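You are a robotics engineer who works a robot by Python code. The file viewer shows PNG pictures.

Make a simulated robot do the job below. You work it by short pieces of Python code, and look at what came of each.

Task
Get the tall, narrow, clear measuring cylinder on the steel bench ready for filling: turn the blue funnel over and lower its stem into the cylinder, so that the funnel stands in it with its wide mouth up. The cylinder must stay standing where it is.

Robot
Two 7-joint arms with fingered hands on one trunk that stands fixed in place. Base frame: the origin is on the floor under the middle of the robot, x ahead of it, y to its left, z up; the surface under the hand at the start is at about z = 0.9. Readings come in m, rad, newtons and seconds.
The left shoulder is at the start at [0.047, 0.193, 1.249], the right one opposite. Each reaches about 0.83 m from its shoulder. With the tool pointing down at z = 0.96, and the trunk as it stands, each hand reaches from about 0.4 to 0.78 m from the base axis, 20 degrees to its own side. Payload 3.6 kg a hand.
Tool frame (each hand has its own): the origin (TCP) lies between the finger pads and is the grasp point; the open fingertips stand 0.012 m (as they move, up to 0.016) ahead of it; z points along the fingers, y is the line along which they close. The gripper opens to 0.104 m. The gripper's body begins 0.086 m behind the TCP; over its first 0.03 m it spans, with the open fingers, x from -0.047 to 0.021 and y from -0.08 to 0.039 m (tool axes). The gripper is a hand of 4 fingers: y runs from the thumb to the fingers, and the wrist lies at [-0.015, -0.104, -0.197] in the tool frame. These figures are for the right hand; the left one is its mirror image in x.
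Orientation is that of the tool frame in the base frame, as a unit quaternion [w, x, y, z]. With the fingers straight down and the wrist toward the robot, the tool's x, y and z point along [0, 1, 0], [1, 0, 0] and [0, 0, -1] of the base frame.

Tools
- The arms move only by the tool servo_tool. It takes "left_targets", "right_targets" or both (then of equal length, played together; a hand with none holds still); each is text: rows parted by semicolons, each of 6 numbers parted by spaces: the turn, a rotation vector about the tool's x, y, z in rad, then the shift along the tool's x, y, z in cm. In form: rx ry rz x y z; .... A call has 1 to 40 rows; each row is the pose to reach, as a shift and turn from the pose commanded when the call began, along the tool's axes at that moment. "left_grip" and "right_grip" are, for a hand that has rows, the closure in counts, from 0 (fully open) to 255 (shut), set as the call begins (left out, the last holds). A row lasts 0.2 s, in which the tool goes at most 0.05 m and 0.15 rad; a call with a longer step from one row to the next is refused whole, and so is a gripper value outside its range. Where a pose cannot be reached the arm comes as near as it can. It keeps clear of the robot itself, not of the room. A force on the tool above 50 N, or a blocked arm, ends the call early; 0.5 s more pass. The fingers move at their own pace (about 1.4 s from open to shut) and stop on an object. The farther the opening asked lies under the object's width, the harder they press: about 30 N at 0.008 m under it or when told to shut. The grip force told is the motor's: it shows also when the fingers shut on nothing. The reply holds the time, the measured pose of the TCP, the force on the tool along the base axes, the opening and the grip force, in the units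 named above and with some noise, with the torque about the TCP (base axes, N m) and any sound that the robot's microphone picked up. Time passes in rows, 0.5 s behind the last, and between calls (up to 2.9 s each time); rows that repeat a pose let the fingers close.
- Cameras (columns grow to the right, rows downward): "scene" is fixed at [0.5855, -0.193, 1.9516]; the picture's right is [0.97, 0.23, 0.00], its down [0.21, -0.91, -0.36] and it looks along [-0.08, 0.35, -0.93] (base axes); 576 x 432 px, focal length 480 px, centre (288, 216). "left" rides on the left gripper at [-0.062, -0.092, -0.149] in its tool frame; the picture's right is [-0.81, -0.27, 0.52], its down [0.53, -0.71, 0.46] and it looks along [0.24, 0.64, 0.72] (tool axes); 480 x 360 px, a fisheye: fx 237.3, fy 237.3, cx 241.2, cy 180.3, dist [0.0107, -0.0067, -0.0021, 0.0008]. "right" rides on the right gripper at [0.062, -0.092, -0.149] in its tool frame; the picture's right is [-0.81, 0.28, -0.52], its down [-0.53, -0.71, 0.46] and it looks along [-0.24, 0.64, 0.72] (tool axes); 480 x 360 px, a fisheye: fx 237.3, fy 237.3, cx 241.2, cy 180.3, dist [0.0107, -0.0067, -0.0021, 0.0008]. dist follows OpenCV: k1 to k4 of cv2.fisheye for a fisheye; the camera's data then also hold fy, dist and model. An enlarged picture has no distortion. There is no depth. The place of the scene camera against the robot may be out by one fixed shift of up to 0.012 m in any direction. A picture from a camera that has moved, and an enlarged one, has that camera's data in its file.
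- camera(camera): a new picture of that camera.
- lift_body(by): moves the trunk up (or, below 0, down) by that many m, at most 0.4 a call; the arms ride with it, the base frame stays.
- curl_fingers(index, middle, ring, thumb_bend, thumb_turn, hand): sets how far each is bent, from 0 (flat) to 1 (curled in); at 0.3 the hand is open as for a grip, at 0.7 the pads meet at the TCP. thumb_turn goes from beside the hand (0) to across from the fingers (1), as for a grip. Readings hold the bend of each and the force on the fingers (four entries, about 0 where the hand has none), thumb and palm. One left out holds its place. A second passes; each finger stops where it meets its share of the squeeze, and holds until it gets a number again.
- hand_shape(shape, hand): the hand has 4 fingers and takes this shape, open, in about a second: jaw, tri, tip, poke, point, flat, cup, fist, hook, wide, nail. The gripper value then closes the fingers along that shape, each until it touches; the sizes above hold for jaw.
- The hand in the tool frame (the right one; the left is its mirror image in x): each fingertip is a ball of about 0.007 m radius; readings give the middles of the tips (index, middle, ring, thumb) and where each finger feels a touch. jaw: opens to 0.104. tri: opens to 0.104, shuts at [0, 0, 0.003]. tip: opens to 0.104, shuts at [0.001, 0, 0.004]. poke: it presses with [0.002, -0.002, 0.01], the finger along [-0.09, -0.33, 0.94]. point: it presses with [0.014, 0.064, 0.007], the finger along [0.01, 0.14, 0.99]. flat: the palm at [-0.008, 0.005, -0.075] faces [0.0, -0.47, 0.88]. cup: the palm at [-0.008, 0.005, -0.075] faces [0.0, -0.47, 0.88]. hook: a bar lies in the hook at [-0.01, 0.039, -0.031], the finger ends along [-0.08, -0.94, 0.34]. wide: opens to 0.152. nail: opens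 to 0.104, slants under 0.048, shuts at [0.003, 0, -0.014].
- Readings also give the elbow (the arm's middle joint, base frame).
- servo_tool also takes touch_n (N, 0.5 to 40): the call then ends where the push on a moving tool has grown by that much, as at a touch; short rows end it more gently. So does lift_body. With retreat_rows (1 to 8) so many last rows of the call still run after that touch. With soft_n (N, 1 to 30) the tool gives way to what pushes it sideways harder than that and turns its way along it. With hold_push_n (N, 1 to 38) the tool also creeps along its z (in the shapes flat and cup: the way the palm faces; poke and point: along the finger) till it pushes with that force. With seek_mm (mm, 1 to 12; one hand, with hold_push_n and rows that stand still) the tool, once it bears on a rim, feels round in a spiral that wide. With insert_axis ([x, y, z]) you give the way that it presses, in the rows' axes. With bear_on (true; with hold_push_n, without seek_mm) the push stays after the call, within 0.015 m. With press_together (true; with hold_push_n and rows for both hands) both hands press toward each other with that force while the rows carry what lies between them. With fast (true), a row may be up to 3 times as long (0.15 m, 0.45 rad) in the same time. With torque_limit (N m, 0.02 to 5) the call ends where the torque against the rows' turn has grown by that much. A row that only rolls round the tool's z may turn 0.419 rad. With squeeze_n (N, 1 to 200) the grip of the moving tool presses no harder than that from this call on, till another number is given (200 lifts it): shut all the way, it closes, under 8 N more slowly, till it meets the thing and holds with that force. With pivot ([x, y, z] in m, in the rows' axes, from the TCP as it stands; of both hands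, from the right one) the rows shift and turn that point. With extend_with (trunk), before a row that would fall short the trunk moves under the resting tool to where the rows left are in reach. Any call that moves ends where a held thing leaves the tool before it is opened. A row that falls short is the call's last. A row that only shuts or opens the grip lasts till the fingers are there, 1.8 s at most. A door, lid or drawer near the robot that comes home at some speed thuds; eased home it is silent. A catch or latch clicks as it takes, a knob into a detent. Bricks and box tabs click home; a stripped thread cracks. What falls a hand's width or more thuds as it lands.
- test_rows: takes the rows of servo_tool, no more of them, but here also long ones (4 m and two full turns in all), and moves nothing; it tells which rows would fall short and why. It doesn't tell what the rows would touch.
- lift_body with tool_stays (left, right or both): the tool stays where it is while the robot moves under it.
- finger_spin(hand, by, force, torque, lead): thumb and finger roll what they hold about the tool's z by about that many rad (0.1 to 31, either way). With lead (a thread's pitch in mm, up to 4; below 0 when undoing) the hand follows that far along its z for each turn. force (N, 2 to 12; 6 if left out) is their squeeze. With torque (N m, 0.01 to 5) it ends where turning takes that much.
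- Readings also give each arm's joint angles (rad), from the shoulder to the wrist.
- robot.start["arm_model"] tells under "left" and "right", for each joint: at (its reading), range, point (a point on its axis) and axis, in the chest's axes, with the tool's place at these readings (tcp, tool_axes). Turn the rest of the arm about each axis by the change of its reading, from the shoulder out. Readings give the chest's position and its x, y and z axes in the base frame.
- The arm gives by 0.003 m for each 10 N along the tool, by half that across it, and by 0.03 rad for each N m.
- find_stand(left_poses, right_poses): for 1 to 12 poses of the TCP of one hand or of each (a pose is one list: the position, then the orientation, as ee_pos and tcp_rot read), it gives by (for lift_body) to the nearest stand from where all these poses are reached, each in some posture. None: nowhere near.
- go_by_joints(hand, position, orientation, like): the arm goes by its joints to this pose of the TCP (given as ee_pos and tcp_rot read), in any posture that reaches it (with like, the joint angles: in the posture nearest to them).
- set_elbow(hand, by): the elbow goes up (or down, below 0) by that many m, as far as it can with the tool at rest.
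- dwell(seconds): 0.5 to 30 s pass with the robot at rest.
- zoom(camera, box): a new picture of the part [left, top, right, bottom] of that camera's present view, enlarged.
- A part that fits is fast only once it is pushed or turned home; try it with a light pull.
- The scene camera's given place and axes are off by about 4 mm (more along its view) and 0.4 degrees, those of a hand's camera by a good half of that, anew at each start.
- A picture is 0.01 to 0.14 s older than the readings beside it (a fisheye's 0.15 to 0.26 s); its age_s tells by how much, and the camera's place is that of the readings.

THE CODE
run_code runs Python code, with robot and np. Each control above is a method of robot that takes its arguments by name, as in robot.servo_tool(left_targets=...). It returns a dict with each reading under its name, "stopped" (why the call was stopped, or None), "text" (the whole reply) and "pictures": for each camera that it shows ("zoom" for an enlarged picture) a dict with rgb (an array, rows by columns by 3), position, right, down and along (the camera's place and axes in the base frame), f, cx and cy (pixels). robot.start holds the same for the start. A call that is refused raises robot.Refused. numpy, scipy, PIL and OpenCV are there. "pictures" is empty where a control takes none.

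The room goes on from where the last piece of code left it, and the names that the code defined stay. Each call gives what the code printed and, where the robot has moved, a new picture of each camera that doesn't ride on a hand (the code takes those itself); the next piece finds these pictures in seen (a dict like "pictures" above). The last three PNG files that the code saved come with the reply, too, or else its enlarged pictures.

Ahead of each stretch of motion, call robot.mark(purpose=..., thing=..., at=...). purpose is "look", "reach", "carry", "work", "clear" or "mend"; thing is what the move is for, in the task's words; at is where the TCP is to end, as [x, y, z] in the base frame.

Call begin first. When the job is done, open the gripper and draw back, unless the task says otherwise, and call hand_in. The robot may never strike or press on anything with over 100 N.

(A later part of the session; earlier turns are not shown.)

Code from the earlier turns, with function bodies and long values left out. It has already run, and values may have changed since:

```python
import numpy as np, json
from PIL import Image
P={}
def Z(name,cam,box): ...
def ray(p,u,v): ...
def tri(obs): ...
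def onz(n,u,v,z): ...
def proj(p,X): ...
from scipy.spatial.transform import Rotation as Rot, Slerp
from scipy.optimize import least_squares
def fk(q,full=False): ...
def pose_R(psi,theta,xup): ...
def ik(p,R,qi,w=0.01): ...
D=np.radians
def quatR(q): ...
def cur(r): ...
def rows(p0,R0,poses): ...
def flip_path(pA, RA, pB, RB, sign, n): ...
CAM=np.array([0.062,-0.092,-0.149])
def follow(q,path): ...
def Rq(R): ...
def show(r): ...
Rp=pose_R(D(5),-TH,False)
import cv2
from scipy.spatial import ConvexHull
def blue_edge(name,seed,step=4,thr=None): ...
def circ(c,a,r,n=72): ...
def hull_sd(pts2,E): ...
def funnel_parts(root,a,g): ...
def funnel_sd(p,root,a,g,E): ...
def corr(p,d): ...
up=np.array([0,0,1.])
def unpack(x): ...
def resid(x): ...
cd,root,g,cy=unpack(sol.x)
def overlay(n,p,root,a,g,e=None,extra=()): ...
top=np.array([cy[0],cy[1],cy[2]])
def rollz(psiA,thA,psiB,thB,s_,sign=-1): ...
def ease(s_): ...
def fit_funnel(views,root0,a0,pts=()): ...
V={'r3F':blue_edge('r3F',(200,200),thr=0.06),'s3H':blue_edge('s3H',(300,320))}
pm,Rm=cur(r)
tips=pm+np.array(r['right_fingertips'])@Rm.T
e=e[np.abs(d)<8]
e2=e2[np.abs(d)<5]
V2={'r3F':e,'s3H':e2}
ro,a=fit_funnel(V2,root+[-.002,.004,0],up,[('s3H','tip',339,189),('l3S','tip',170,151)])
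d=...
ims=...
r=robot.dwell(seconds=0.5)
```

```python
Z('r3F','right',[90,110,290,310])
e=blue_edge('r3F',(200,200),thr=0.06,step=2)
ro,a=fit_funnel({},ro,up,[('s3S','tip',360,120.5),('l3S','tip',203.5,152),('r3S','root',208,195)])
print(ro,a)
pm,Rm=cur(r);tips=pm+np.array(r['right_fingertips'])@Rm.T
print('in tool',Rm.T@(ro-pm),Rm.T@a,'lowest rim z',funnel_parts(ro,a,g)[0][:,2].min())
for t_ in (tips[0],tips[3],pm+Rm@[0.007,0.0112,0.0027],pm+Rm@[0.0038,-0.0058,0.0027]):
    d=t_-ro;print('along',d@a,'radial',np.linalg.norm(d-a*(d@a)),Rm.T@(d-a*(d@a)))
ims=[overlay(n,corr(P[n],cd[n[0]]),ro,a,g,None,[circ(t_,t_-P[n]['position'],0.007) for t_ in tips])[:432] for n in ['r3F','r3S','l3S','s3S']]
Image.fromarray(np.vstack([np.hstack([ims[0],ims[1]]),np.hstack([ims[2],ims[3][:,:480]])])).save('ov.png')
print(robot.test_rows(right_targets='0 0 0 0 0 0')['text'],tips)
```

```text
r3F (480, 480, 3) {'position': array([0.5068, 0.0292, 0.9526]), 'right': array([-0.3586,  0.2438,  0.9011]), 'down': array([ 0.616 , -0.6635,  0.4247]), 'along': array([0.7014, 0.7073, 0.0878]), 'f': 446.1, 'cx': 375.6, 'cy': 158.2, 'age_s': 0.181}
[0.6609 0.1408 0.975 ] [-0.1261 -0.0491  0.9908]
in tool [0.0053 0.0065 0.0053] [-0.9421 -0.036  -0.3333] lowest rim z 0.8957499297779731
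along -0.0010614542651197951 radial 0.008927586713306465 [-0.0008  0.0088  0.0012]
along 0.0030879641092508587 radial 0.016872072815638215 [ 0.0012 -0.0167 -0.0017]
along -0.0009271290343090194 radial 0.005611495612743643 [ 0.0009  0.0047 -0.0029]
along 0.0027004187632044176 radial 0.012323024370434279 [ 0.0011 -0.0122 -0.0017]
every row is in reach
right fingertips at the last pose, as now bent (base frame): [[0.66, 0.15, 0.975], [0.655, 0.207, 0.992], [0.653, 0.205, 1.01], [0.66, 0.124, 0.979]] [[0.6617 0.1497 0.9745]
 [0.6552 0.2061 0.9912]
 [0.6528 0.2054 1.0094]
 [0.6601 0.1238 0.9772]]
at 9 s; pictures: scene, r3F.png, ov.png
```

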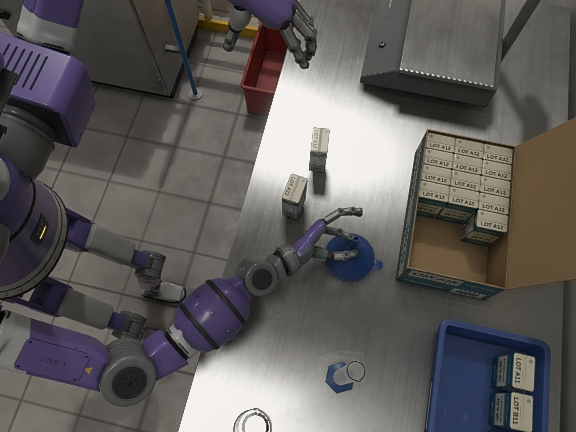

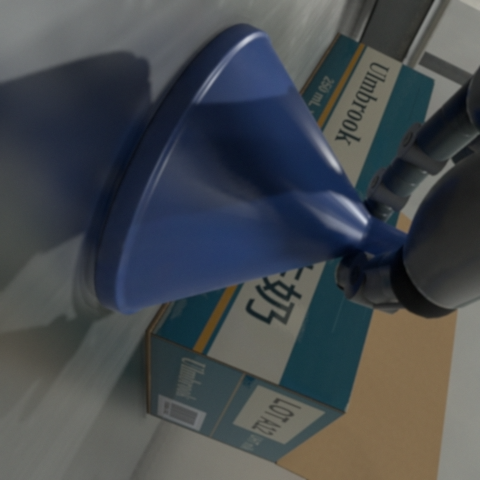

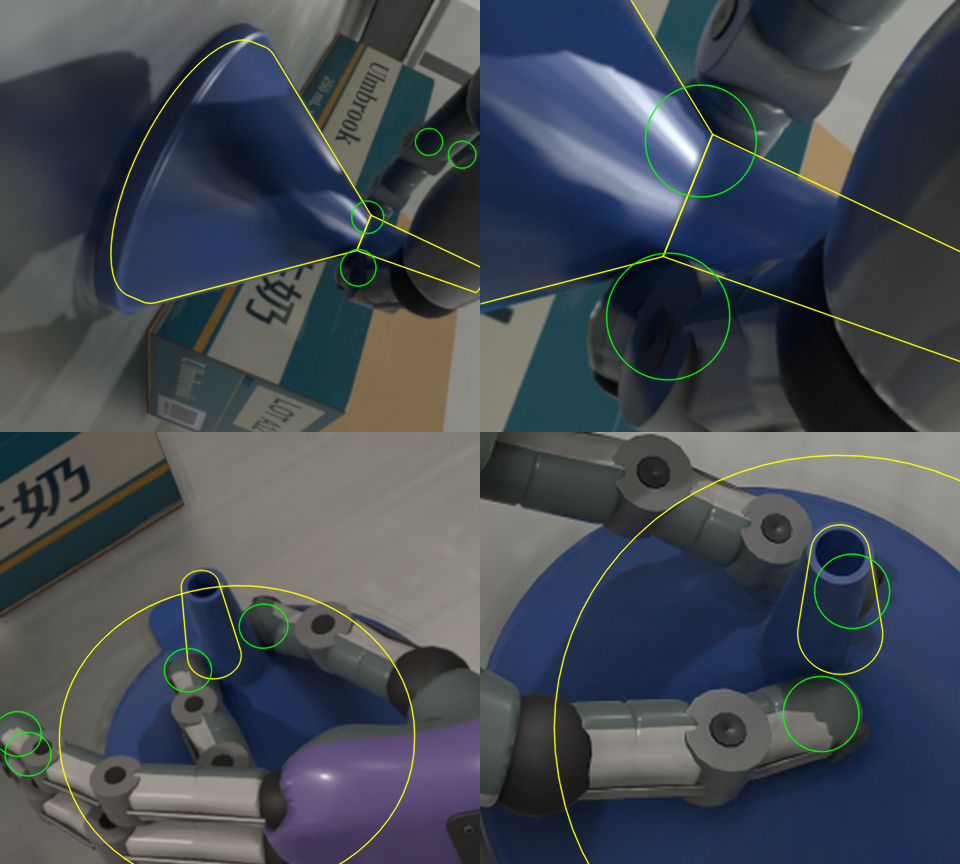

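```python
from scipy.ndimage import map_coordinates
def contour_pts(p,ro,a,sp=6):
    A,B=funnel_parts(ro,a,g);out=[]
    qa,qb=proj(p,A),proj(p,B)
    for q,o in((qa,qb),(qb,qa)):
        h=q[ConvexHull(q).vertices];h=np.vstack([h,h[:1]]);L=np.r_[0,np.cumsum(np.linalg.norm(np.diff(h,axis=0),axis=1))]
        s_=np.arange(0,L[-1],sp);i=np.searchsorted(L,s_,'right')-1;t=h[i+1]-h[i];t/=np.linalg.norm(t,axis=1)[:,None]
        X=h[i]+t*(s_-L[i])[:,None];N=np.stack([t[:,1],-t[:,0]],1);k=hull_sd(o,X)>1
        out.append(np.hstack([X,N])[k])
    return np.vstack(out)
def find_edges(n,ro,a,w):
    im=cv2.GaussianBlur(P[n]['rgb'].astype(float),(0,0),0.8);H,W=im.shape[:2]
    C=contour_pts(corr(P[n],cd[n[0]]),ro,a);ts=np.arange(-w,w+.01,0.5);res=[]
    for x,y,nx,ny in C:
        if not(w+3<x<W-w-3 and w+3<y<H-w-3): continue
        def samp(o): return np.stack([map_coordinates(im[...,c],[y+ny*(ts+o)-0.5,x+nx*(ts+o)-0.5],order=1) for c in range(3)],1)
        i_,o_=samp(-1.5),samp(1.5)
        bl=lambda c:(c[:,2]-0.5*(c[:,0]+c[:,1]))/(c.sum(1)+30)
        ii=samp(-4)
        sc=(bl(i_)-bl(o_))*(bl(ii)>0.1)*((ii[:,1]-ii[:,0])<0.8*(ii[:,2]-ii[:,1])+3)
        k=sc.argmax()
        if sc[k]>0.03: res.append([x+nx*ts[k],y+ny*ts[k]])
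    return np.array(res).reshape(-1,2)
def track(names,ro,a,pts=(),ws=(20,10,5,3)):
    for w in ws:
        V={n:find_edges(n,ro,a,w) for n in names};V={n:e for n,e in V.items() if len(e)}
        ro,a=fit_funnel(V,ro,a,pts)
    return ro,a,V
Z('s3F','scene',[305,215,400,295]);Z('l3F','left',[315,155,380,220])
ro,a,V=track(['r3F','s3F','l3F'],np.array([0.6555,0.138,0.9724]),up,[('s3S','tip',360,120.5),('l3S','tip',203.5,152)])
print(ro,a,'in tool',Rm.T@(ro-pm),Rm.T@a,'lowest rim z',funnel_parts(ro,a,g)[0][:,2].min())
for t_ in (tips[0],tips[3],pm+Rm@[0.007,0.0112,0.0027],pm+Rm@[0.0038,-0.0058,0.0027]):
    d=t_-ro;print('along',d@a,'radial',np.linalg.norm(d-a*(d@a)),Rm.T@(d-a*(d@a)))
ims=[overlay(n,corr(P[n],cd[n[0]]),ro,a,g,V.get(n),[circ(t_,t_-P[n]['position'],0.007) for t_ in tips])[:432,:480] for n in ['r3F','s3F','l3F','s3S']]
Image.fromarray(np.vstack([np.hstack(ims[:2]),np.hstack(ims[2:])])).save('ov.png')
```

```text
s3F (432, 576, 3) {'position': array([ 0.5855, -0.193 ,  1.9516]), 'right': array([0.9739, 0.2271, 0.    ]), 'down': array([ 0.2122, -0.9101, -0.3559]), 'along': array([-0.0808,  0.3466, -0.9345]), 'f': 2593.8, 'cx': -60.3, 'cy': 5.4, 'age_s': 0.09}
l3F (480, 480, 3) {'position': array([0.356 , 0.2128, 1.52  ]), 'right': array([-0.2735, -0.8104, -0.518 ]), 'down': array([-0.7133,  0.5323, -0.456 ]), 'along': array([ 0.6454,  0.2448, -0.7236]), 'f': 1388.3, 'cx': -446.0, 'cy': 191.2, 'age_s': 0.219}
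[0.655 0.136 0.974] [-0.0075  0.0171  0.9998] in tool [ 0.0076  0.0022 -0.0006] [-0.9766  0.0197 -0.214 ] lowest rim z 0.9007146304202553
along 0.0006678018520123645 radial 0.015241516418058052 [-0.0014  0.0131  0.0077]
along 0.002936674271618521 radial 0.013256740724779703 [-0.0011 -0.0126  0.0038]
along 2.064423444560044e-05 radial 0.00962263013058745 [-0.0005  0.009   0.0033]
along 0.002810660741217695 radial 0.00899827793161398 [-0.001  -0.008   0.0039]
at 9 s; pictures: s3F.png, l3F.png, ov.png
```

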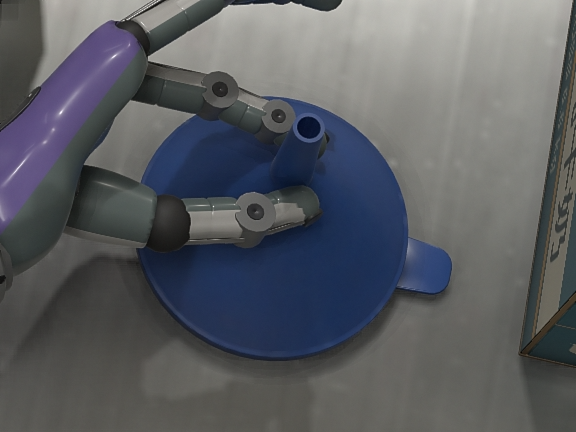

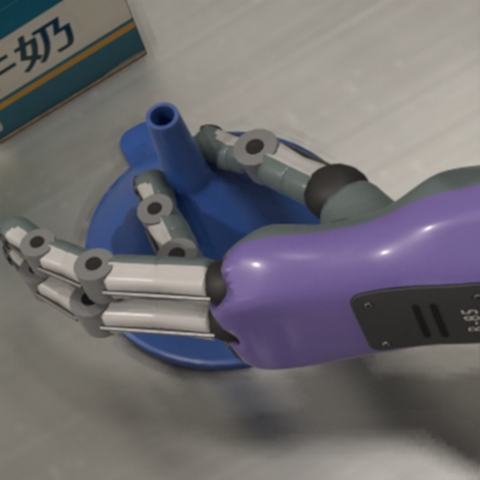

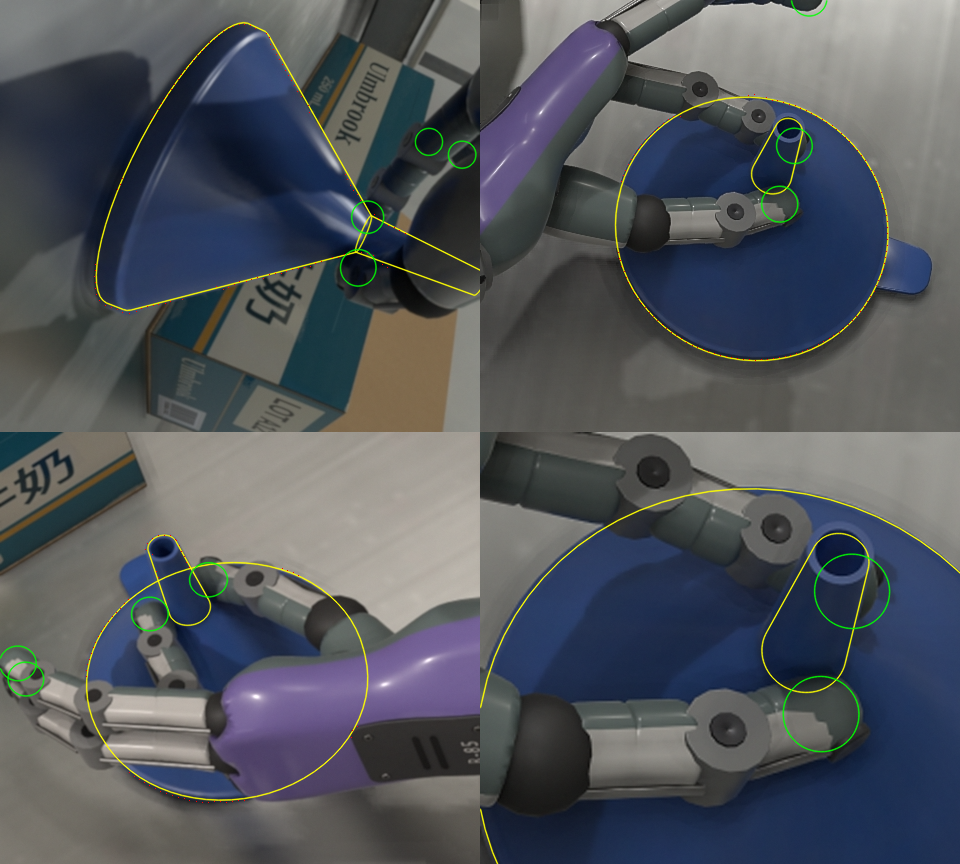

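```python
pc,Rc=pm.copy(),Rp.copy()
A_=pc+[0,0,0.06]
robot.mark(purpose='carry',thing='blue funnel',at=[float(v) for v in A_])
r=robot.servo_tool(right_targets=rows(pc,Rc,[(pc+(A_-pc)*ease(s_),Rc) for s_ in np.linspace(0,1,6)[1:]]));show(r)
pc=A_.copy()
pm,Rm=cur(r)
Z('r4F','right',[90,110,290,310]);Z('s4F','scene',[305,205,400,285]);Z('l4F','left',[315,135,390,210])
ro,a,V=track(['r4F','s4F','l4F'],ro+[0,0,0.06],a)
print(ro,a,'in tool',Rm.T@(ro-pm),Rm.T@a)
ims=[overlay(n,corr(P[n],cd[n[0]]),ro,a,g,V.get(n))[:432,:480] for n in ['r4F','s4F','l4F']]
Image.fromarray(np.hstack(ims)).save('ov.png')
```

```text
t: 10.5
right_ee_pos: [0.6564, 0.1336, 1.0423]
right_tcp_rot: [0.628, -0.034, 0.777, 0.027]
right_wrist_force: [-0.2, 0.1, -1.3]
right_moment: [0.01, 0.01, 0.0]
right_width: 0.0106
right_gripper_force: 10.7
right_shape: fingers
right_bend: [0.61, 0.22, 0.22, 0.69, 1.0]
right_finger forces: [10.2, 0.0, 0.0, 0.1, 10.2, 0.1]
right_fingertips: [[0.0065, 0.0151, 0.0064], [-0.0104, 0.072, 0.0019], [-0.0277, 0.0716, -0.0043], [-0.0021, -0.0095, 0.0023]]
right_touch: [[0.0049, 0.0134, 0.0023], -, -, [0.001, -0.0039, 0.0024]]
right_joint angles: [1.374, 0.204, -1.272, 1.377, 0.037, -0.398, -0.44]
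right_elbow: [0.315, -0.2274, 1.0965]
right joints allow a turn about the tool's z of: [0.873, -1.745]
trunk travel left (down, up): [-0.475, 0.061]
chest position: [0.0279, -0.0001, 1.2556]
chest axes: [[0.9416, 0.0, -0.3366], [0.0, 1.0, 0.0], [0.3366, 0.0, 0.9416]]
r4F (480, 480, 3) {'position': array([0.5063, 0.0288, 1.0121]), 'right': array([-0.3587,  0.2437,  0.9011]), 'down': array([ 0.6154, -0.6641,  0.4246]), 'along': array([0.7019, 0.7069, 0.0883]), 'f': 446.1, 'cx': 375.6, 'cy': 158.2, 'age_s': 0.168}
s4F (432, 576, 3) {'position': array([ 0.5855, -0.193 ,  1.9516]), 'right': array([0.9739, 0.2271, 0.    ]), 'down': array([ 0.2122, -0.9101, -0.3559]), 'along': array([-0.0808,  0.3466, -0.9345]), 'f': 2593.8, 'cx': -60.3, 'cy': 59.4, 'age_s': 0.078}
l4F (480, 480, 3) {'position': array([0.3561, 0.2128, 1.52  ]), 'right': array([-0.2736, -0.8104, -0.518 ]), 'down': array([-0.7133,  0.5323, -0.4559]), 'along': array([ 0.6453,  0.2447, -0.7237]), 'f': 1166.8, 'cx': -374.9, 'cy': 285.4, 'age_s': 0.206}
[0.6543 0.1374 1.0362] [-0.0637  0.2912  0.9545] in tool [ 0.0064  0.004  -0.0005] [-0.9255  0.2949 -0.2376]
at 11 s; pictures: scene, s4F.png, l4F.png, ov.png
```

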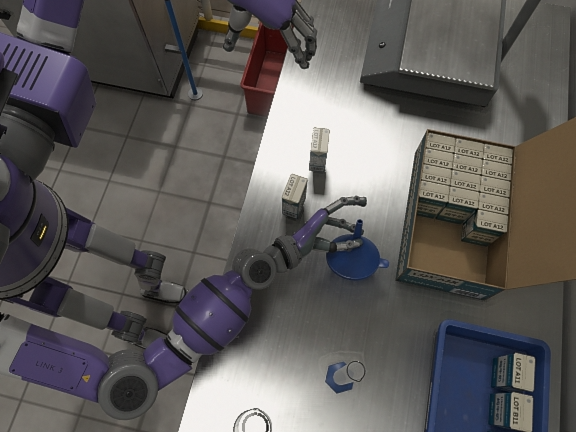

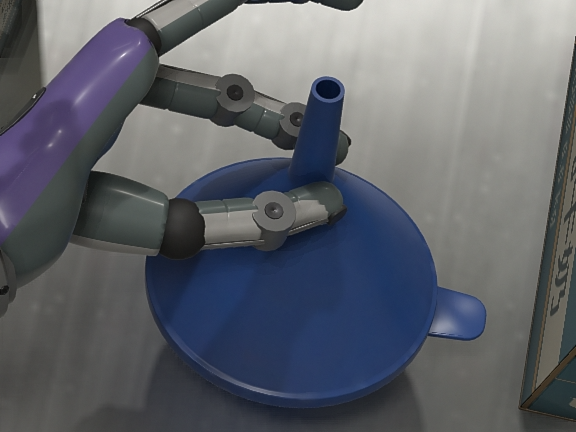

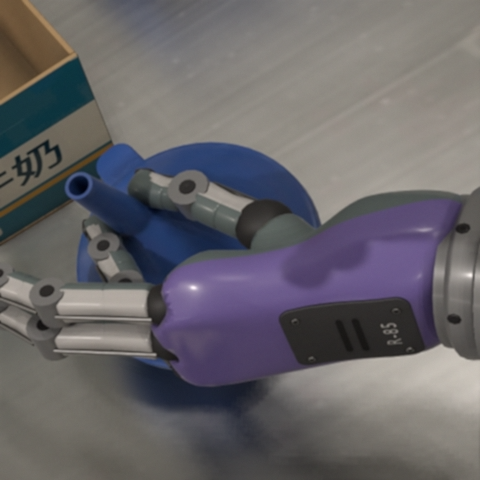

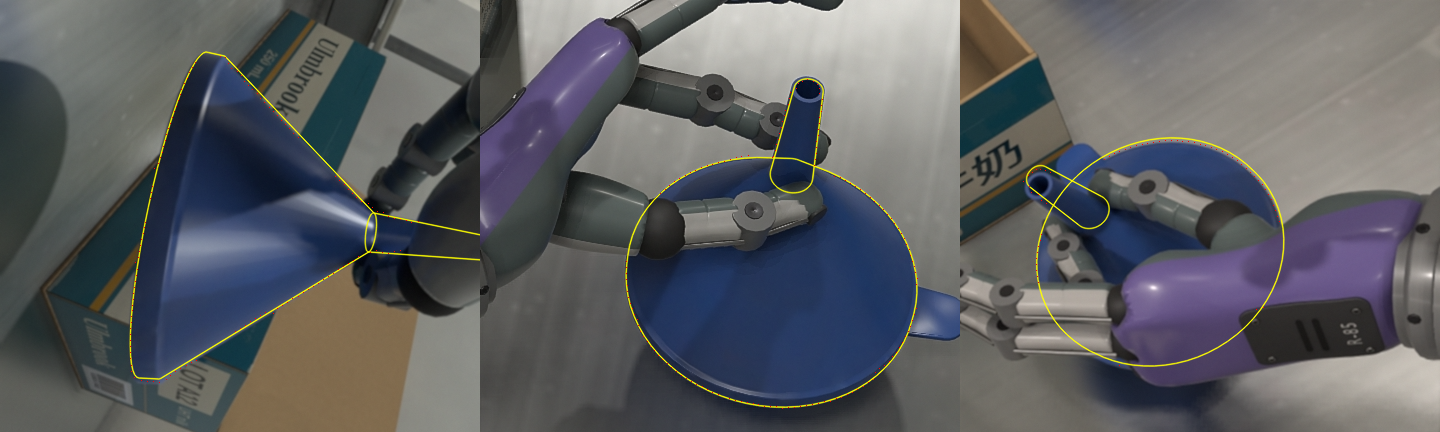

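```python
def measure(tag,ro,a,boxes=None,cams=('r','s','l')):
    names=[]
    if 'r' in cams:
        p=robot.zoom(camera='right',box=[90,110,290,310])['pictures']['zoom'];P['r'+tag]=p;names.append('r'+tag)
    c=ro-a*0.02
    if 's' in cams:
        u,v=proj(corr(P['s'],cd['s']),c);w=480*0.09/np.linalg.norm(c-P['s']['position'])
        b=[int(u-w*4/3),int(v-w),int(u+w*4/3),int(min(432,v+w))]
        P['s'+tag]=robot.zoom(camera='scene',box=b)['pictures']['zoom'];names.append('s'+tag)
    if 'l' in cams:
        p=P['lF'];d=c-p['position'];x,y,z=d@p['right'],d@p['down'],d@p['along'];th=np.arctan2(np.hypot(x,y),z)
        u,v=np.array([241.2,180.3])+237.3*th*np.array([x,y])/np.hypot(x,y);w=237*0.085/np.linalg.norm(d)
        P['l'+tag]=robot.zoom(camera='left',box=[int(u-w),int(max(0,v-w)),int(min(480,u+w)),int(v+w)])['pictures']['zoom'];names.append('l'+tag)
    ro,a,V=track(names,ro,a)
    return ro,a,V,names
ro2,a2,V,names=measure('5',ro,a)
print(Rm.T@(ro2-pm),Rm.T@a2)
print(robot.test_rows(right_targets='0 0 0 0 0 0')['text'],pm+np.array(r['right_fingertips'])@Rm.T)
roT,aT=Rm.T@(ro2-pm),Rm.T@a2
def put_R(psi,aT):
    # tool orientation with the funnel's axis straight down and tool z on heading psi
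    zt=np.array([0,0,1.]);e1=zt-aT*(aT@zt);e1/=np.linalg.norm(e1);T=np.stack([aT,e1,np.cross(aT,e1)],1)
    h=np.array([np.cos(psi),np.sin(psi),0]);B=np.stack([-up,h,np.cross(-up,h)],1);return B@T.T
RB=put_R(D(40),aT);tipT=roT+aT*g[3]
B_=top+[0,0,0.02]-RB@tipT;print(B_,RB)
def flipR(RA,RB,s_):
    rel=RA.T@RB
    ang=-np.pi+0.3
    Rr=RA@Rot.from_rotvec([0,0,ang]).as_matrix();res=Rot.from_matrix(RB@Rr.T).as_rotvec()
    return Rot.from_rotvec(res*s_).as_matrix()@RA@Rot.from_rotvec([0,0,ang*s_]).as_matrix()
def bez(Pts,s_):
    Pts=np.array(Pts)
    while len(Pts)>1: Pts=Pts[:-1]*(1-s_)+Pts[1:]*s_
    return Pts[0]
def trap(n,k=3):
    v=np.minimum(np.minimum(np.arange(1,n+1),np.arange(n,0,-1))/k,1.0);return np.cumsum(v)/v.sum()
ctrl=[pc,pc+[0,0.0,0.14],np.array([B_[0]-0.01,B_[1]+0.08,B_[2]+0.09]),B_]
S=trap(26)
path=[(bez(ctrl,s_),flipR(Rc,RB,s_)) for s_ in S]
FA,FB=funnel_parts(roT,aT,np.r_[0.075,g[1:]]);Fp=np.vstack([FA,FB])
Hp=np.array([[x,y,z] for x in(0.024,-0.047) for y in (-0.05,0,0.085) for z in np.linspace(-0.13,0.012,8)]+[CAM])
def cyl_d(X):
    dr=np.maximum(np.linalg.norm(X[:,:2]-top[:2],axis=1)-0.016,0);dz=np.maximum(X[:,2]-top[2],0);return np.hypot(dr,dz).min()
prev=(pc,Rc)
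for p_,R_ in path:
    F=p_+Fp@R_.T;H=p_+Hp@R_.T
    print(p_,'step %.3f %.3f'%(np.linalg.norm(p_-prev[0]),Rot.from_matrix(prev[1].T@R_).magnitude()),'cyl %.3f %.3f'%(cyl_d(F),cyl_d(H)),'zmin %.3f xmax %.3f'%(F[:,2].min(),F[:,0].max()));prev=(p_,R_)
print(robot.test_rows(right_targets=rows(pc,Rc,path+[(B_-[0,0,0.055],RB),(B_-[0,0,0.055]-0.1*RB[:,2],RB)]))['text'])
```

```text
[ 0.0066  0.0043 -0.0004] [-0.9254  0.2966 -0.2361]
every row is in reach
right fingertips at the last pose, as now bent (base frame): [[0.66, 0.15, 1.034], [0.655, 0.207, 1.052], [0.653, 0.205, 1.07], [0.661, 0.126, 1.043]] [[0.66   0.1491 1.0346]
 [0.6542 0.2057 1.052 ]
 [0.6518 0.2051 1.0702]
 [0.6599 0.1244 1.0439]]
[ 0.6819 -0.1193  1.2172] [[ 0.024   0.6673  0.7444]
 [-0.3783 -0.6832  0.6246]
 [ 0.9254 -0.2966  0.2361]]
[0.6574 0.1339 1.0471] step 0.006 0.041 cyl 0.154 0.193 zmin 0.947 xmax 0.736
[0.6575 0.1331 1.0587] step 0.012 0.081 cyl 0.149 0.191 zmin 0.955 xmax 0.738
[0.6577 0.1305 1.0759] step 0.017 0.122 cyl 0.143 0.187 zmin 0.968 xmax 0.741
[0.658  0.1264 1.0927] step 0.017 0.122 cyl 0.136 0.181 zmin 0.982 xmax 0.745
[0.6585 0.1208 1.1092] step 0.017 0.122 cyl 0.128 0.172 zmin 0.997 xmax 0.748
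[0.6591 0.1138 1.1251] step 0.017 0.122 cyl 0.120 0.161 zmin 1.013 xmax 0.752
[0.6598 0.1057 1.1405] step 0.017 0.122 cyl 0.112 0.151 zmin 1.030 xmax 0.755
[0.6606 0.0964 1.1552] step 0.017 0.122 cyl 0.105 0.147 zmin 1.048 xmax 0.759
[0.6615 0.0861 1.1691] step 0.017 0.122 cyl 0.099 0.148 zmin 1.066 xmax 0.762
[0.6625 0.0749 1.1822] step 0.017 0.122 cyl 0.092 0.149 zmin 1.085 xmax 0.764
[0.6636 0.063  1.1944] step 0.017 0.122 cyl 0.081 0.150 zmin 1.105 xmax 0.767
[0.6647 0.0504 1.2055] step 0.017 0.122 cyl 0.065 0.141 zmin 1.124 xmax 0.769
[0.6659 0.0373 1.2155] step 0.017 0.122 cyl 0.051 0.132 zmin 1.144 xmax 0.771
[0.6671 0.0238 1.2243] step 0.016 0.122 cyl 0.043 0.109 zmin 1.162 xmax 0.773
[0.6684 0.01   1.2318] step 0.016 0.122 cyl 0.047 0.085 zmin 1.181 xmax 0.774
[ 0.6698 -0.004   1.238 ] step 0.015 0.122 cyl 0.058 0.061 zmin 1.199 xmax 0.776
[ 0.6711 -0.0181  1.2427] step 0.015 0.122 cyl 0.073 0.040 zmin 1.207 xmax 0.777
[ 0.6725 -0.0321  1.2459] step 0.014 0.122 cyl 0.088 0.027 zmin 1.206 xmax 0.777
[ 0.6738 -0.046   1.2474] step 0.014 0.122 cyl 0.099 0.030 zmin 1.205 xmax 0.777
[ 0.6752 -0.0596  1.2472] step 0.014 0.122 cyl 0.082 0.031 zmin 1.202 xmax 0.777
[ 0.6766 -0.0728  1.2451] step 0.013 0.122 cyl 0.066 0.008 zmin 1.198 xmax 0.775
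[ 0.678  -0.0855  1.2412] step 0.013 0.122 cyl 0.051 0.000 zmin 1.193 xmax 0.773
[ 0.6793 -0.0975  1.2353] step 0.013 0.122 cyl 0.038 0.006 zmin 1.187 xmax 0.769
[ 0.6806 -0.1089  1.2273] step 0.014 0.122 cyl 0.029 0.026 zmin 1.179 xmax 0.765
[ 0.6815 -0.1159  1.2208] step 0.010 0.081 cyl 0.023 0.025 zmin 1.173 xmax 0.762
[ 0.6819 -0.1193  1.2172] step 0.005 0.041 cyl 0.020 0.020 zmin 1.170 xmax 0.760
every row is in reach
right fingertips at the last pose, as now bent (base frame): [[0.622, -0.19, 1.141], [0.656, -0.225, 1.108], [0.651, -0.222, 1.091], [0.603, -0.173, 1.14]]
at 11 s; pictures: scene, 075_zoom.png, 076_zoom.png, 077_zoom.png
```

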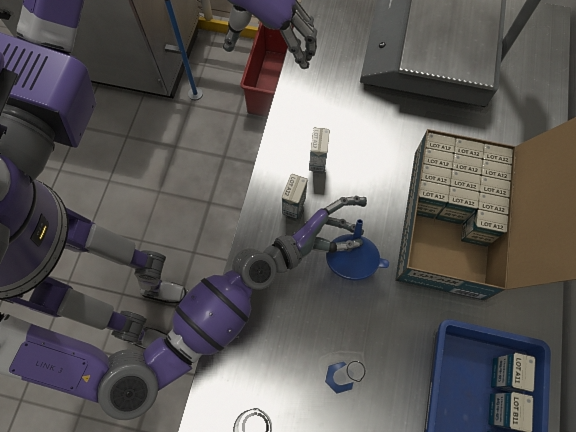

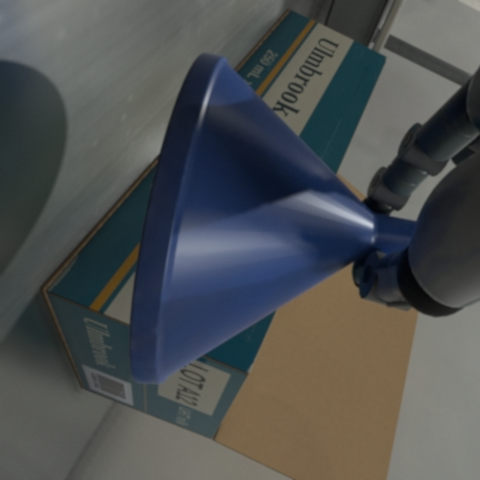

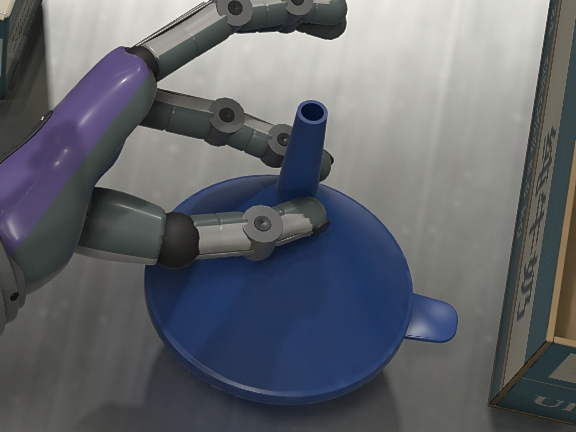

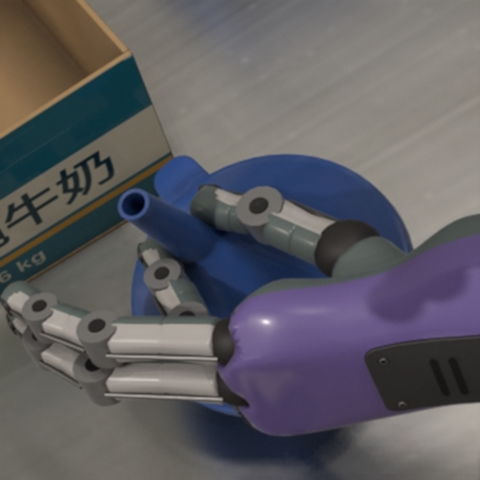

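```python
def seg(a_,b_,n=6): return np.linspace(a_,b_,n)
Hp=np.vstack([seg([-0.03,0.028,-0.07],[-0.03,0.068,-0.04]),seg([-0.03,0.068,-0.04],[-0.028,0.072,-0.004]),
              seg([-0.01,0.03,-0.07],[-0.01,0.068,-0.035]),seg([-0.01,0.068,-0.035],[-0.01,0.072,0.002]),
              seg([0.008,0.028,-0.07],[0.007,0.03,-0.02]),seg([0.007,0.03,-0.02],[0.006,0.015,0.006]),
              seg([0,-0.03,-0.09],[-0.002,-0.01,0.002]),seg([-0.04,0.02,-0.07],[-0.04,-0.05,-0.13]),[CAM]])
B_=top+[0,0,0.025]-RB@tipT
ctrl=[pc,pc+[-0.02,0.0,0.16],B_+[-0.05,0.03,0.11],B_]
n=27;S=trap(n);Sr=np.r_[trap(n-2),1,1]
path=[(bez(ctrl,s_),flipR(Rc,RB,t_)) for s_,t_ in zip(S,Sr)]
prev=(pc,Rc)
for p_,R_ in path:
    F=p_+Fp@R_.T;H=p_+Hp@R_.T
    print(p_,'step %.3f %.3f'%(np.linalg.norm(p_-prev[0]),Rot.from_matrix(prev[1].T@R_).magnitude()),'cyl %.3f %.3f'%(cyl_d(F),cyl_d(H)-0.009),'zmin %.3f xmax %.3f'%(F[:,2].min(),F[:,0].max()));prev=(p_,R_)
print(robot.test_rows(right_targets=rows(pc,Rc,path+[(B_-[0,0,0.06],RB),(B_-[0,0,0.06]-0.1*RB[:,2],RB)]))['text'])
Q=follow(np.array(r['right_joint angles']),path);print(Q[::3])
```

```text
[0.6566 0.1339 1.0477] step 0.006 0.042 cyl 0.154 0.206 zmin 0.948 xmax 0.735
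[0.6551 0.133  1.0603] step 0.013 0.085 cyl 0.149 0.199 zmin 0.957 xmax 0.735
[0.6529 0.1299 1.079 ] step 0.019 0.127 cyl 0.142 0.188 zmin 0.971 xmax 0.737
[0.6509 0.1251 1.0973] step 0.019 0.127 cyl 0.135 0.178 zmin 0.987 xmax 0.738
[0.6491 0.1186 1.115 ] step 0.019 0.127 cyl 0.127 0.168 zmin 1.003 xmax 0.739
[0.6475 0.1105 1.1321] step 0.019 0.127 cyl 0.118 0.158 zmin 1.021 xmax 0.741
[0.6461 0.1012 1.1485] step 0.019 0.127 cyl 0.110 0.152 zmin 1.039 xmax 0.742
[0.6449 0.0906 1.1642] step 0.019 0.127 cyl 0.106 0.151 zmin 1.058 xmax 0.744
[0.644 0.079 1.179] step 0.019 0.127 cyl 0.104 0.156 zmin 1.078 xmax 0.745
[0.6433 0.0666 1.1929] step 0.019 0.127 cyl 0.097 0.164 zmin 1.099 xmax 0.746
[0.643  0.0535 1.2058] step 0.018 0.127 cyl 0.082 0.163 zmin 1.120 xmax 0.747
[0.6429 0.0398 1.2176] step 0.018 0.127 cyl 0.063 0.149 zmin 1.141 xmax 0.747
[0.6432 0.0257 1.2282] step 0.018 0.127 cyl 0.049 0.135 zmin 1.161 xmax 0.748
[0.6437 0.0114 1.2375] step 0.017 0.127 cyl 0.047 0.122 zmin 1.182 xmax 0.749
[ 0.6446 -0.0029  1.2455] step 0.016 0.127 cyl 0.057 0.106 zmin 1.202 xmax 0.751
[ 0.6459 -0.0172  1.2521] step 0.016 0.127 cyl 0.073 0.086 zmin 1.218 xmax 0.752
[ 0.6476 -0.0312  1.2572] step 0.015 0.127 cyl 0.091 0.069 zmin 1.219 xmax 0.753
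[ 0.6496 -0.0448  1.2607] step 0.014 0.127 cyl 0.108 0.054 zmin 1.219 xmax 0.754
[ 0.6521 -0.0578  1.2626] step 0.013 0.127 cyl 0.102 0.046 zmin 1.218 xmax 0.754
[ 0.6549 -0.0701  1.2627] step 0.013 0.127 cyl 0.088 0.035 zmin 1.216 xmax 0.754
[ 0.6582 -0.0815  1.261 ] step 0.012 0.127 cyl 0.076 0.031 zmin 1.213 xmax 0.754
[ 0.662  -0.0918  1.2574] step 0.012 0.127 cyl 0.064 0.031 zmin 1.209 xmax 0.753
[ 0.6662 -0.1009  1.2518] step 0.012 0.127 cyl 0.054 0.033 zmin 1.203 xmax 0.751
[ 0.6709 -0.1086  1.2441] step 0.012 0.085 cyl 0.046 0.034 zmin 1.196 xmax 0.751
[ 0.6762 -0.1148  1.2342] step 0.013 0.042 cyl 0.037 0.034 zmin 1.187 xmax 0.754
[ 0.6799 -0.118   1.2265] step 0.009 0.000 cyl 0.029 0.032 zmin 1.179 xmax 0.758
[ 0.6819 -0.1193  1.2222] step 0.005 0.000 cyl 0.025 0.030 zmin 1.175 xmax 0.760
every row is in reach
right fingertips at the last pose, as now bent (base frame): [[0.622, -0.19, 1.141], [0.656, -0.225, 1.108], [0.651, -0.222, 1.091], [0.603, -0.173, 1.14]]
[[ 1.4256  0.2188 -1.3184  1.3894  0.0878 -0.4091 -0.462   0.      1.1093]
 [ 1.8018  0.2899 -1.6426  1.4829  0.461  -0.4417 -0.6649  0.      1.2122]
 [ 2.1995  0.2891 -1.9736  1.552   0.8497 -0.3891 -0.9628  0.      1.324 ]
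 [ 2.5141  0.2417 -2.2446  1.612   1.1669 -0.3273 -1.3291  0.      1.4078]
 [ 2.7001  0.225  -2.4001  1.6854  1.2236 -0.348  -1.603   0.      1.4518]
 [ 2.7795  0.264  -2.4757  1.7753  0.9658 -0.4549 -1.6822  0.      1.4667]
 [ 2.7691  0.3357 -2.523   1.8584  0.5867 -0.6386 -1.7132  0.      1.4595]
 [ 2.6664  0.4077 -2.5656  1.8853  0.1925 -0.8755 -1.7796  0.      1.4308]
 [ 2.5005  0.4664 -2.5656  1.8137 -0.0994 -1.0336 -1.8571  0.      1.3864]]
at 11 s; pictures: scene
```

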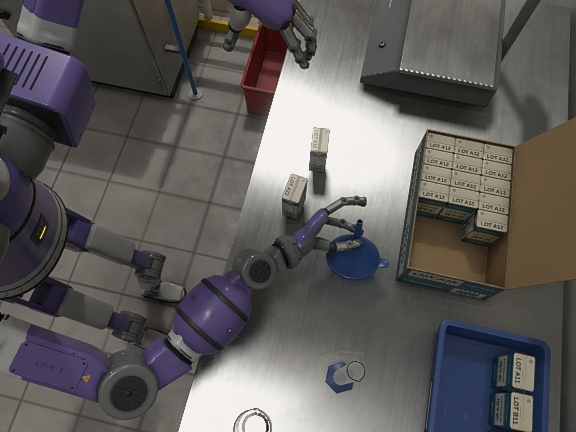

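```python
B_=top+[0,0,0.06]-RB@tipT
ctrl=[pc,pc+[-0.02,0.0,0.16],B_+[-0.04,0.06,0.04],B_]
n=26;S=trap(n)
path=[(bez(ctrl,s_),flipR(Rc,RB,s_)) for s_ in S]
print('clear',min(cyl_d(p_+Fp@R_.T) for p_,R_ in path),min(cyl_d(p_+Hp@R_.T)-0.009 for p_,R_ in path))
t=robot.test_rows(right_targets=rows(pc,Rc,path));print(t['text'])
ok=min(cyl_d(p_+Fp@R_.T) for p_,R_ in path)>0.035 and min(cyl_d(p_+Hp@R_.T)-0.009 for p_,R_ in path)>0.03 and 'every row' in t['text']
if ok:
    robot.mark(purpose='carry',thing='blue funnel',at=[float(v) for v in B_])
    r=robot.servo_tool(right_targets=rows(pc,Rc,path));show(r)
    pc,Rc=B_.copy(),RB.copy();pm,Rm=cur(r);print('err',pm-pc,Rot.from_matrix(Rc.T@Rm).as_rotvec())
    ro,a,V,names=measure('6',pm+Rm@roT,Rm@aT)
    print(ro,a,'in tool',Rm.T@(ro-pm),Rm.T@a,'tip',ro+a*g[3],'mouth',top)
    ims=[overlay(n,corr(P[n],cd[n[0]]),ro,a,g,V.get(n),[circ(top,up,0.015)])[:432,:480] for n in names]
    Image.fromarray(np.hstack(ims)).save('ov.png')
```

```text
clear 0.043647135882221966 0.03395610063127706
every row is in reach
right fingertips at the last pose, as now bent (base frame): [[0.696, -0.128, 1.26], [0.731, -0.163, 1.226], [0.725, -0.159, 1.209], [0.678, -0.11, 1.259]]
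t: 16.4
right_ee_pos: [0.6819, -0.1194, 1.2614]
right_tcp_rot: [-0.381, 0.604, 0.118, 0.69]
right_wrist_force: [0.3, 0.1, -0.2]
right_moment: [0.05, -0.07, 0.04]
right_width: 0.0103
right_gripper_force: 9.3
right_shape: fingers
right_bend: [0.61, 0.22, 0.22, 0.7, 1.0]
right_finger forces: [9.6, 0.1, 0.0, 0.0, 9.8, 0.0]
right_fingertips: [[0.0065, 0.0151, 0.0064], [-0.0104, 0.072, 0.0019], [-0.0277, 0.0716, -0.0043], [-0.0028, -0.0076, 0.0016]]
right_touch: [[0.0052, 0.0127, 0.0018], -, -, [-0.0006, -0.0029, 0.0015]]
right_joint angles: [2.292, 0.686, -2.164, 1.792, -0.084, -0.949, -2.257]
right_elbow: [0.2898, -0.3741, 1.3293]
right joints allow a turn about the tool's z of: [1.047, -2.094]
trunk travel left (down, up): [-0.475, 0.061]
chest position: [0.0255, 0.0009, 1.2591]
chest axes: [[0.944, 0.0, -0.3299], [0.0, 1.0, -0.0001], [0.3299, 0.0001, 0.944]]
err [ 0.     -0.0001  0.0042] [0.0014 0.0065 0.0012]
[ 0.6833 -0.1239  1.2639] [ 0.0409 -0.0538 -0.9977] in tool [ 0.0041  0.0032 -0.0011] [-0.8999  0.3607 -0.245 ] tip [ 0.6854 -0.1267  1.2119] mouth [ 0.6847 -0.125   1.1498]
at 16 s; pictures: scene, ov.png
```

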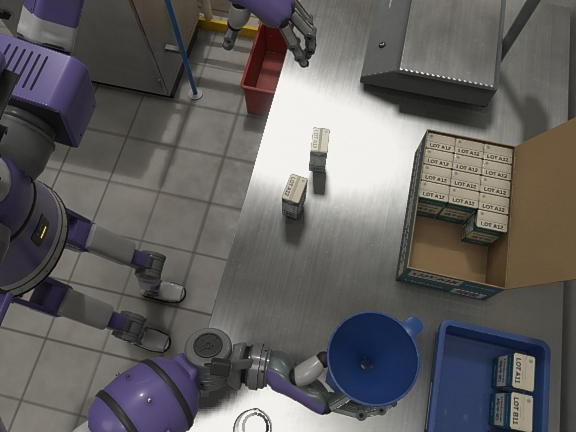

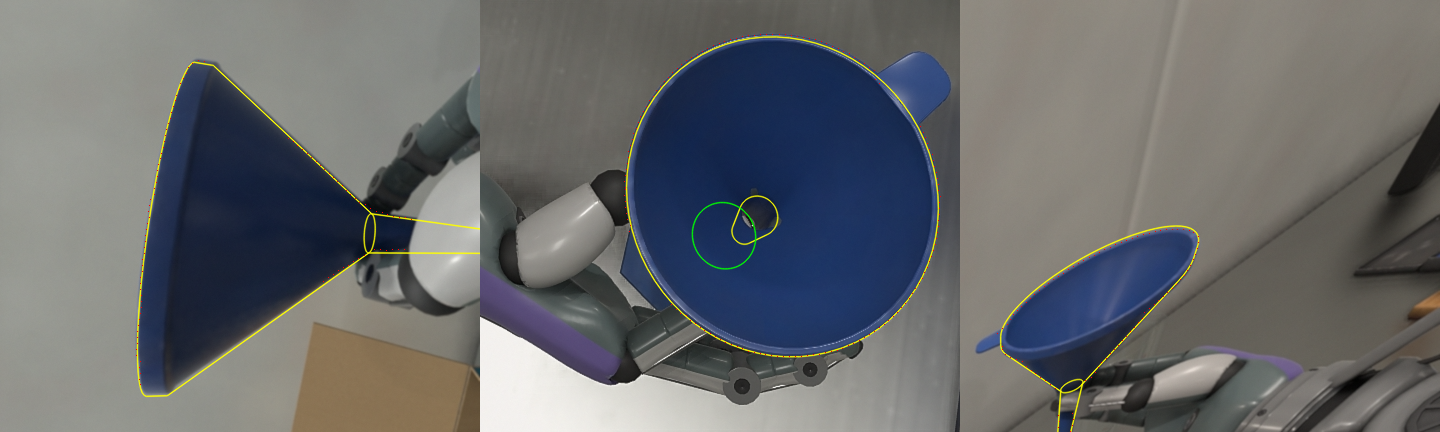

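```python
Z('l6T','left',[395,15,455,95]); Z('r6','right',[200,170,380,350])
p=corr(P['l6T'],cd['l'])
im1=overlay('l6T',p,ro,a,g,None,[circ(top,up,0.015)])
im2=overlay('r6',corr(P['r6'],cd['r']),ro,a,g,None,[circ(top,up,0.015)])
Image.fromarray(np.hstack([im1,im2])).resize((1440,720),Image.LANCZOS).save('ov.png')
```

```text
l6T (480, 480, 3) {'position': array([0.3552, 0.2119, 1.5217]), 'right': array([-0.2725, -0.8099, -0.5194]), 'down': array([-0.7119,  0.5329, -0.4574]), 'along': array([ 0.6472,  0.2451, -0.7218]), 'f': 281.9, 'cx': -124.6, 'cy': 604.2, 'age_s': 0.195}
r6 (480, 480, 3) {'position': array([ 0.5101, -0.173 ,  1.3084]), 'right': array([-0.2184, -0.2045, -0.9541]), 'down': array([-0.1501,  0.9732, -0.1742]), 'along': array([ 0.9642,  0.1051, -0.2432]), 'f': 449.7, 'cx': 100.5, 'cy': 22.0, 'age_s': 0.157}
at 16 s; pictures: l6T.png, r6.png, ov.png
```

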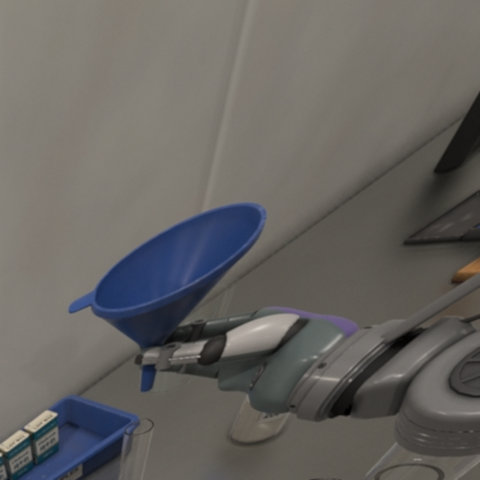

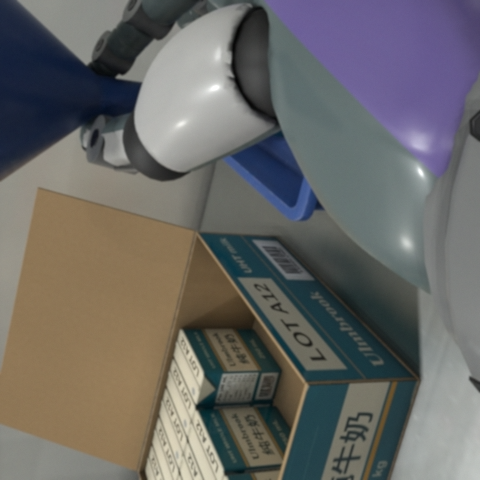

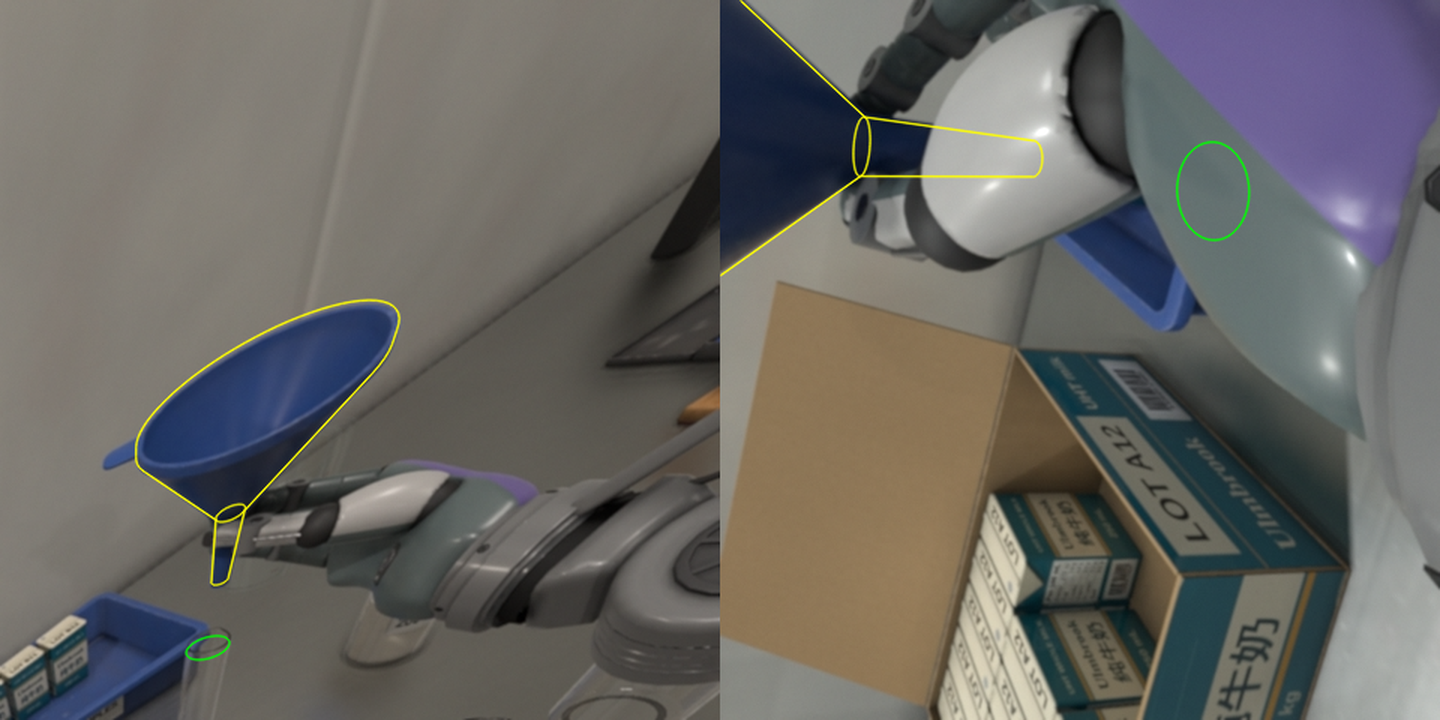

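```python
print(r['left_ee_pos'],r['left_tcp_rot'])
Z('l7T','left',[398,40,436,84]); Z('l7B','left',[394,122,424,152])
ro,a,V,names=measure('7',ro,a)
print(ro,a,'tip',ro+a*g[3]);print(robot.test_rows(right_targets='0 0 0 0 0 0')['text'],pm+np.array(r['right_fingertips'])@Rm.T)
im1=overlay('l7T',corr(P['l7T'],cd['l']),ro,a,g,None,[circ(top,up,0.015)])
im2=overlay('l7B',corr(P['l7B'],cd['l']),ro,a,g,None,[circ(np.r_[top[:2],cy[3]],up,0.033)])
Image.fromarray(np.hstack([im1,im2])).resize((1440,720),Image.LANCZOS).save('ov.png')
```

```text
[0.4455, 0.2739, 1.3738] [-0.001, 0.707, 0.707, 0.002]
l7T (480, 480, 3) {'position': array([0.3552, 0.2119, 1.5217]), 'right': array([-0.2725, -0.8099, -0.5194]), 'down': array([-0.7119,  0.5329, -0.4574]), 'along': array([ 0.6472,  0.2451, -0.7218]), 'f': 1045.8, 'cx': -868.7, 'cy': 992.1, 'age_s': 0.195}
l7B (480, 480, 3) {'position': array([0.3552, 0.2119, 1.5217]), 'right': array([-0.2725, -0.8099, -0.5194]), 'down': array([-0.7119,  0.5329, -0.4574]), 'along': array([ 0.6472,  0.2451, -0.7218]), 'f': 1790.6, 'cx': -1321.2, 'cy': 647.8, 'age_s': 0.195}
[ 0.6832 -0.1239  1.2639] [ 0.041  -0.0542 -0.9977] tip [ 0.6854 -0.1267  1.2119]
every row is in reach
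right fingertips at the last pose, as now bent (base frame): [[0.696, -0.128, 1.26], [0.731, -0.163, 1.226], [0.725, -0.159, 1.209], [0.677, -0.111, 1.257]] [[ 0.6969 -0.1282  1.2645]
 [ 0.7312 -0.1633  1.2308]
 [ 0.726  -0.1603  1.2135]
 [ 0.678  -0.1121  1.2615]]
at 16 s; pictures: scene, l7T.png, l7B.png, ov.png
```

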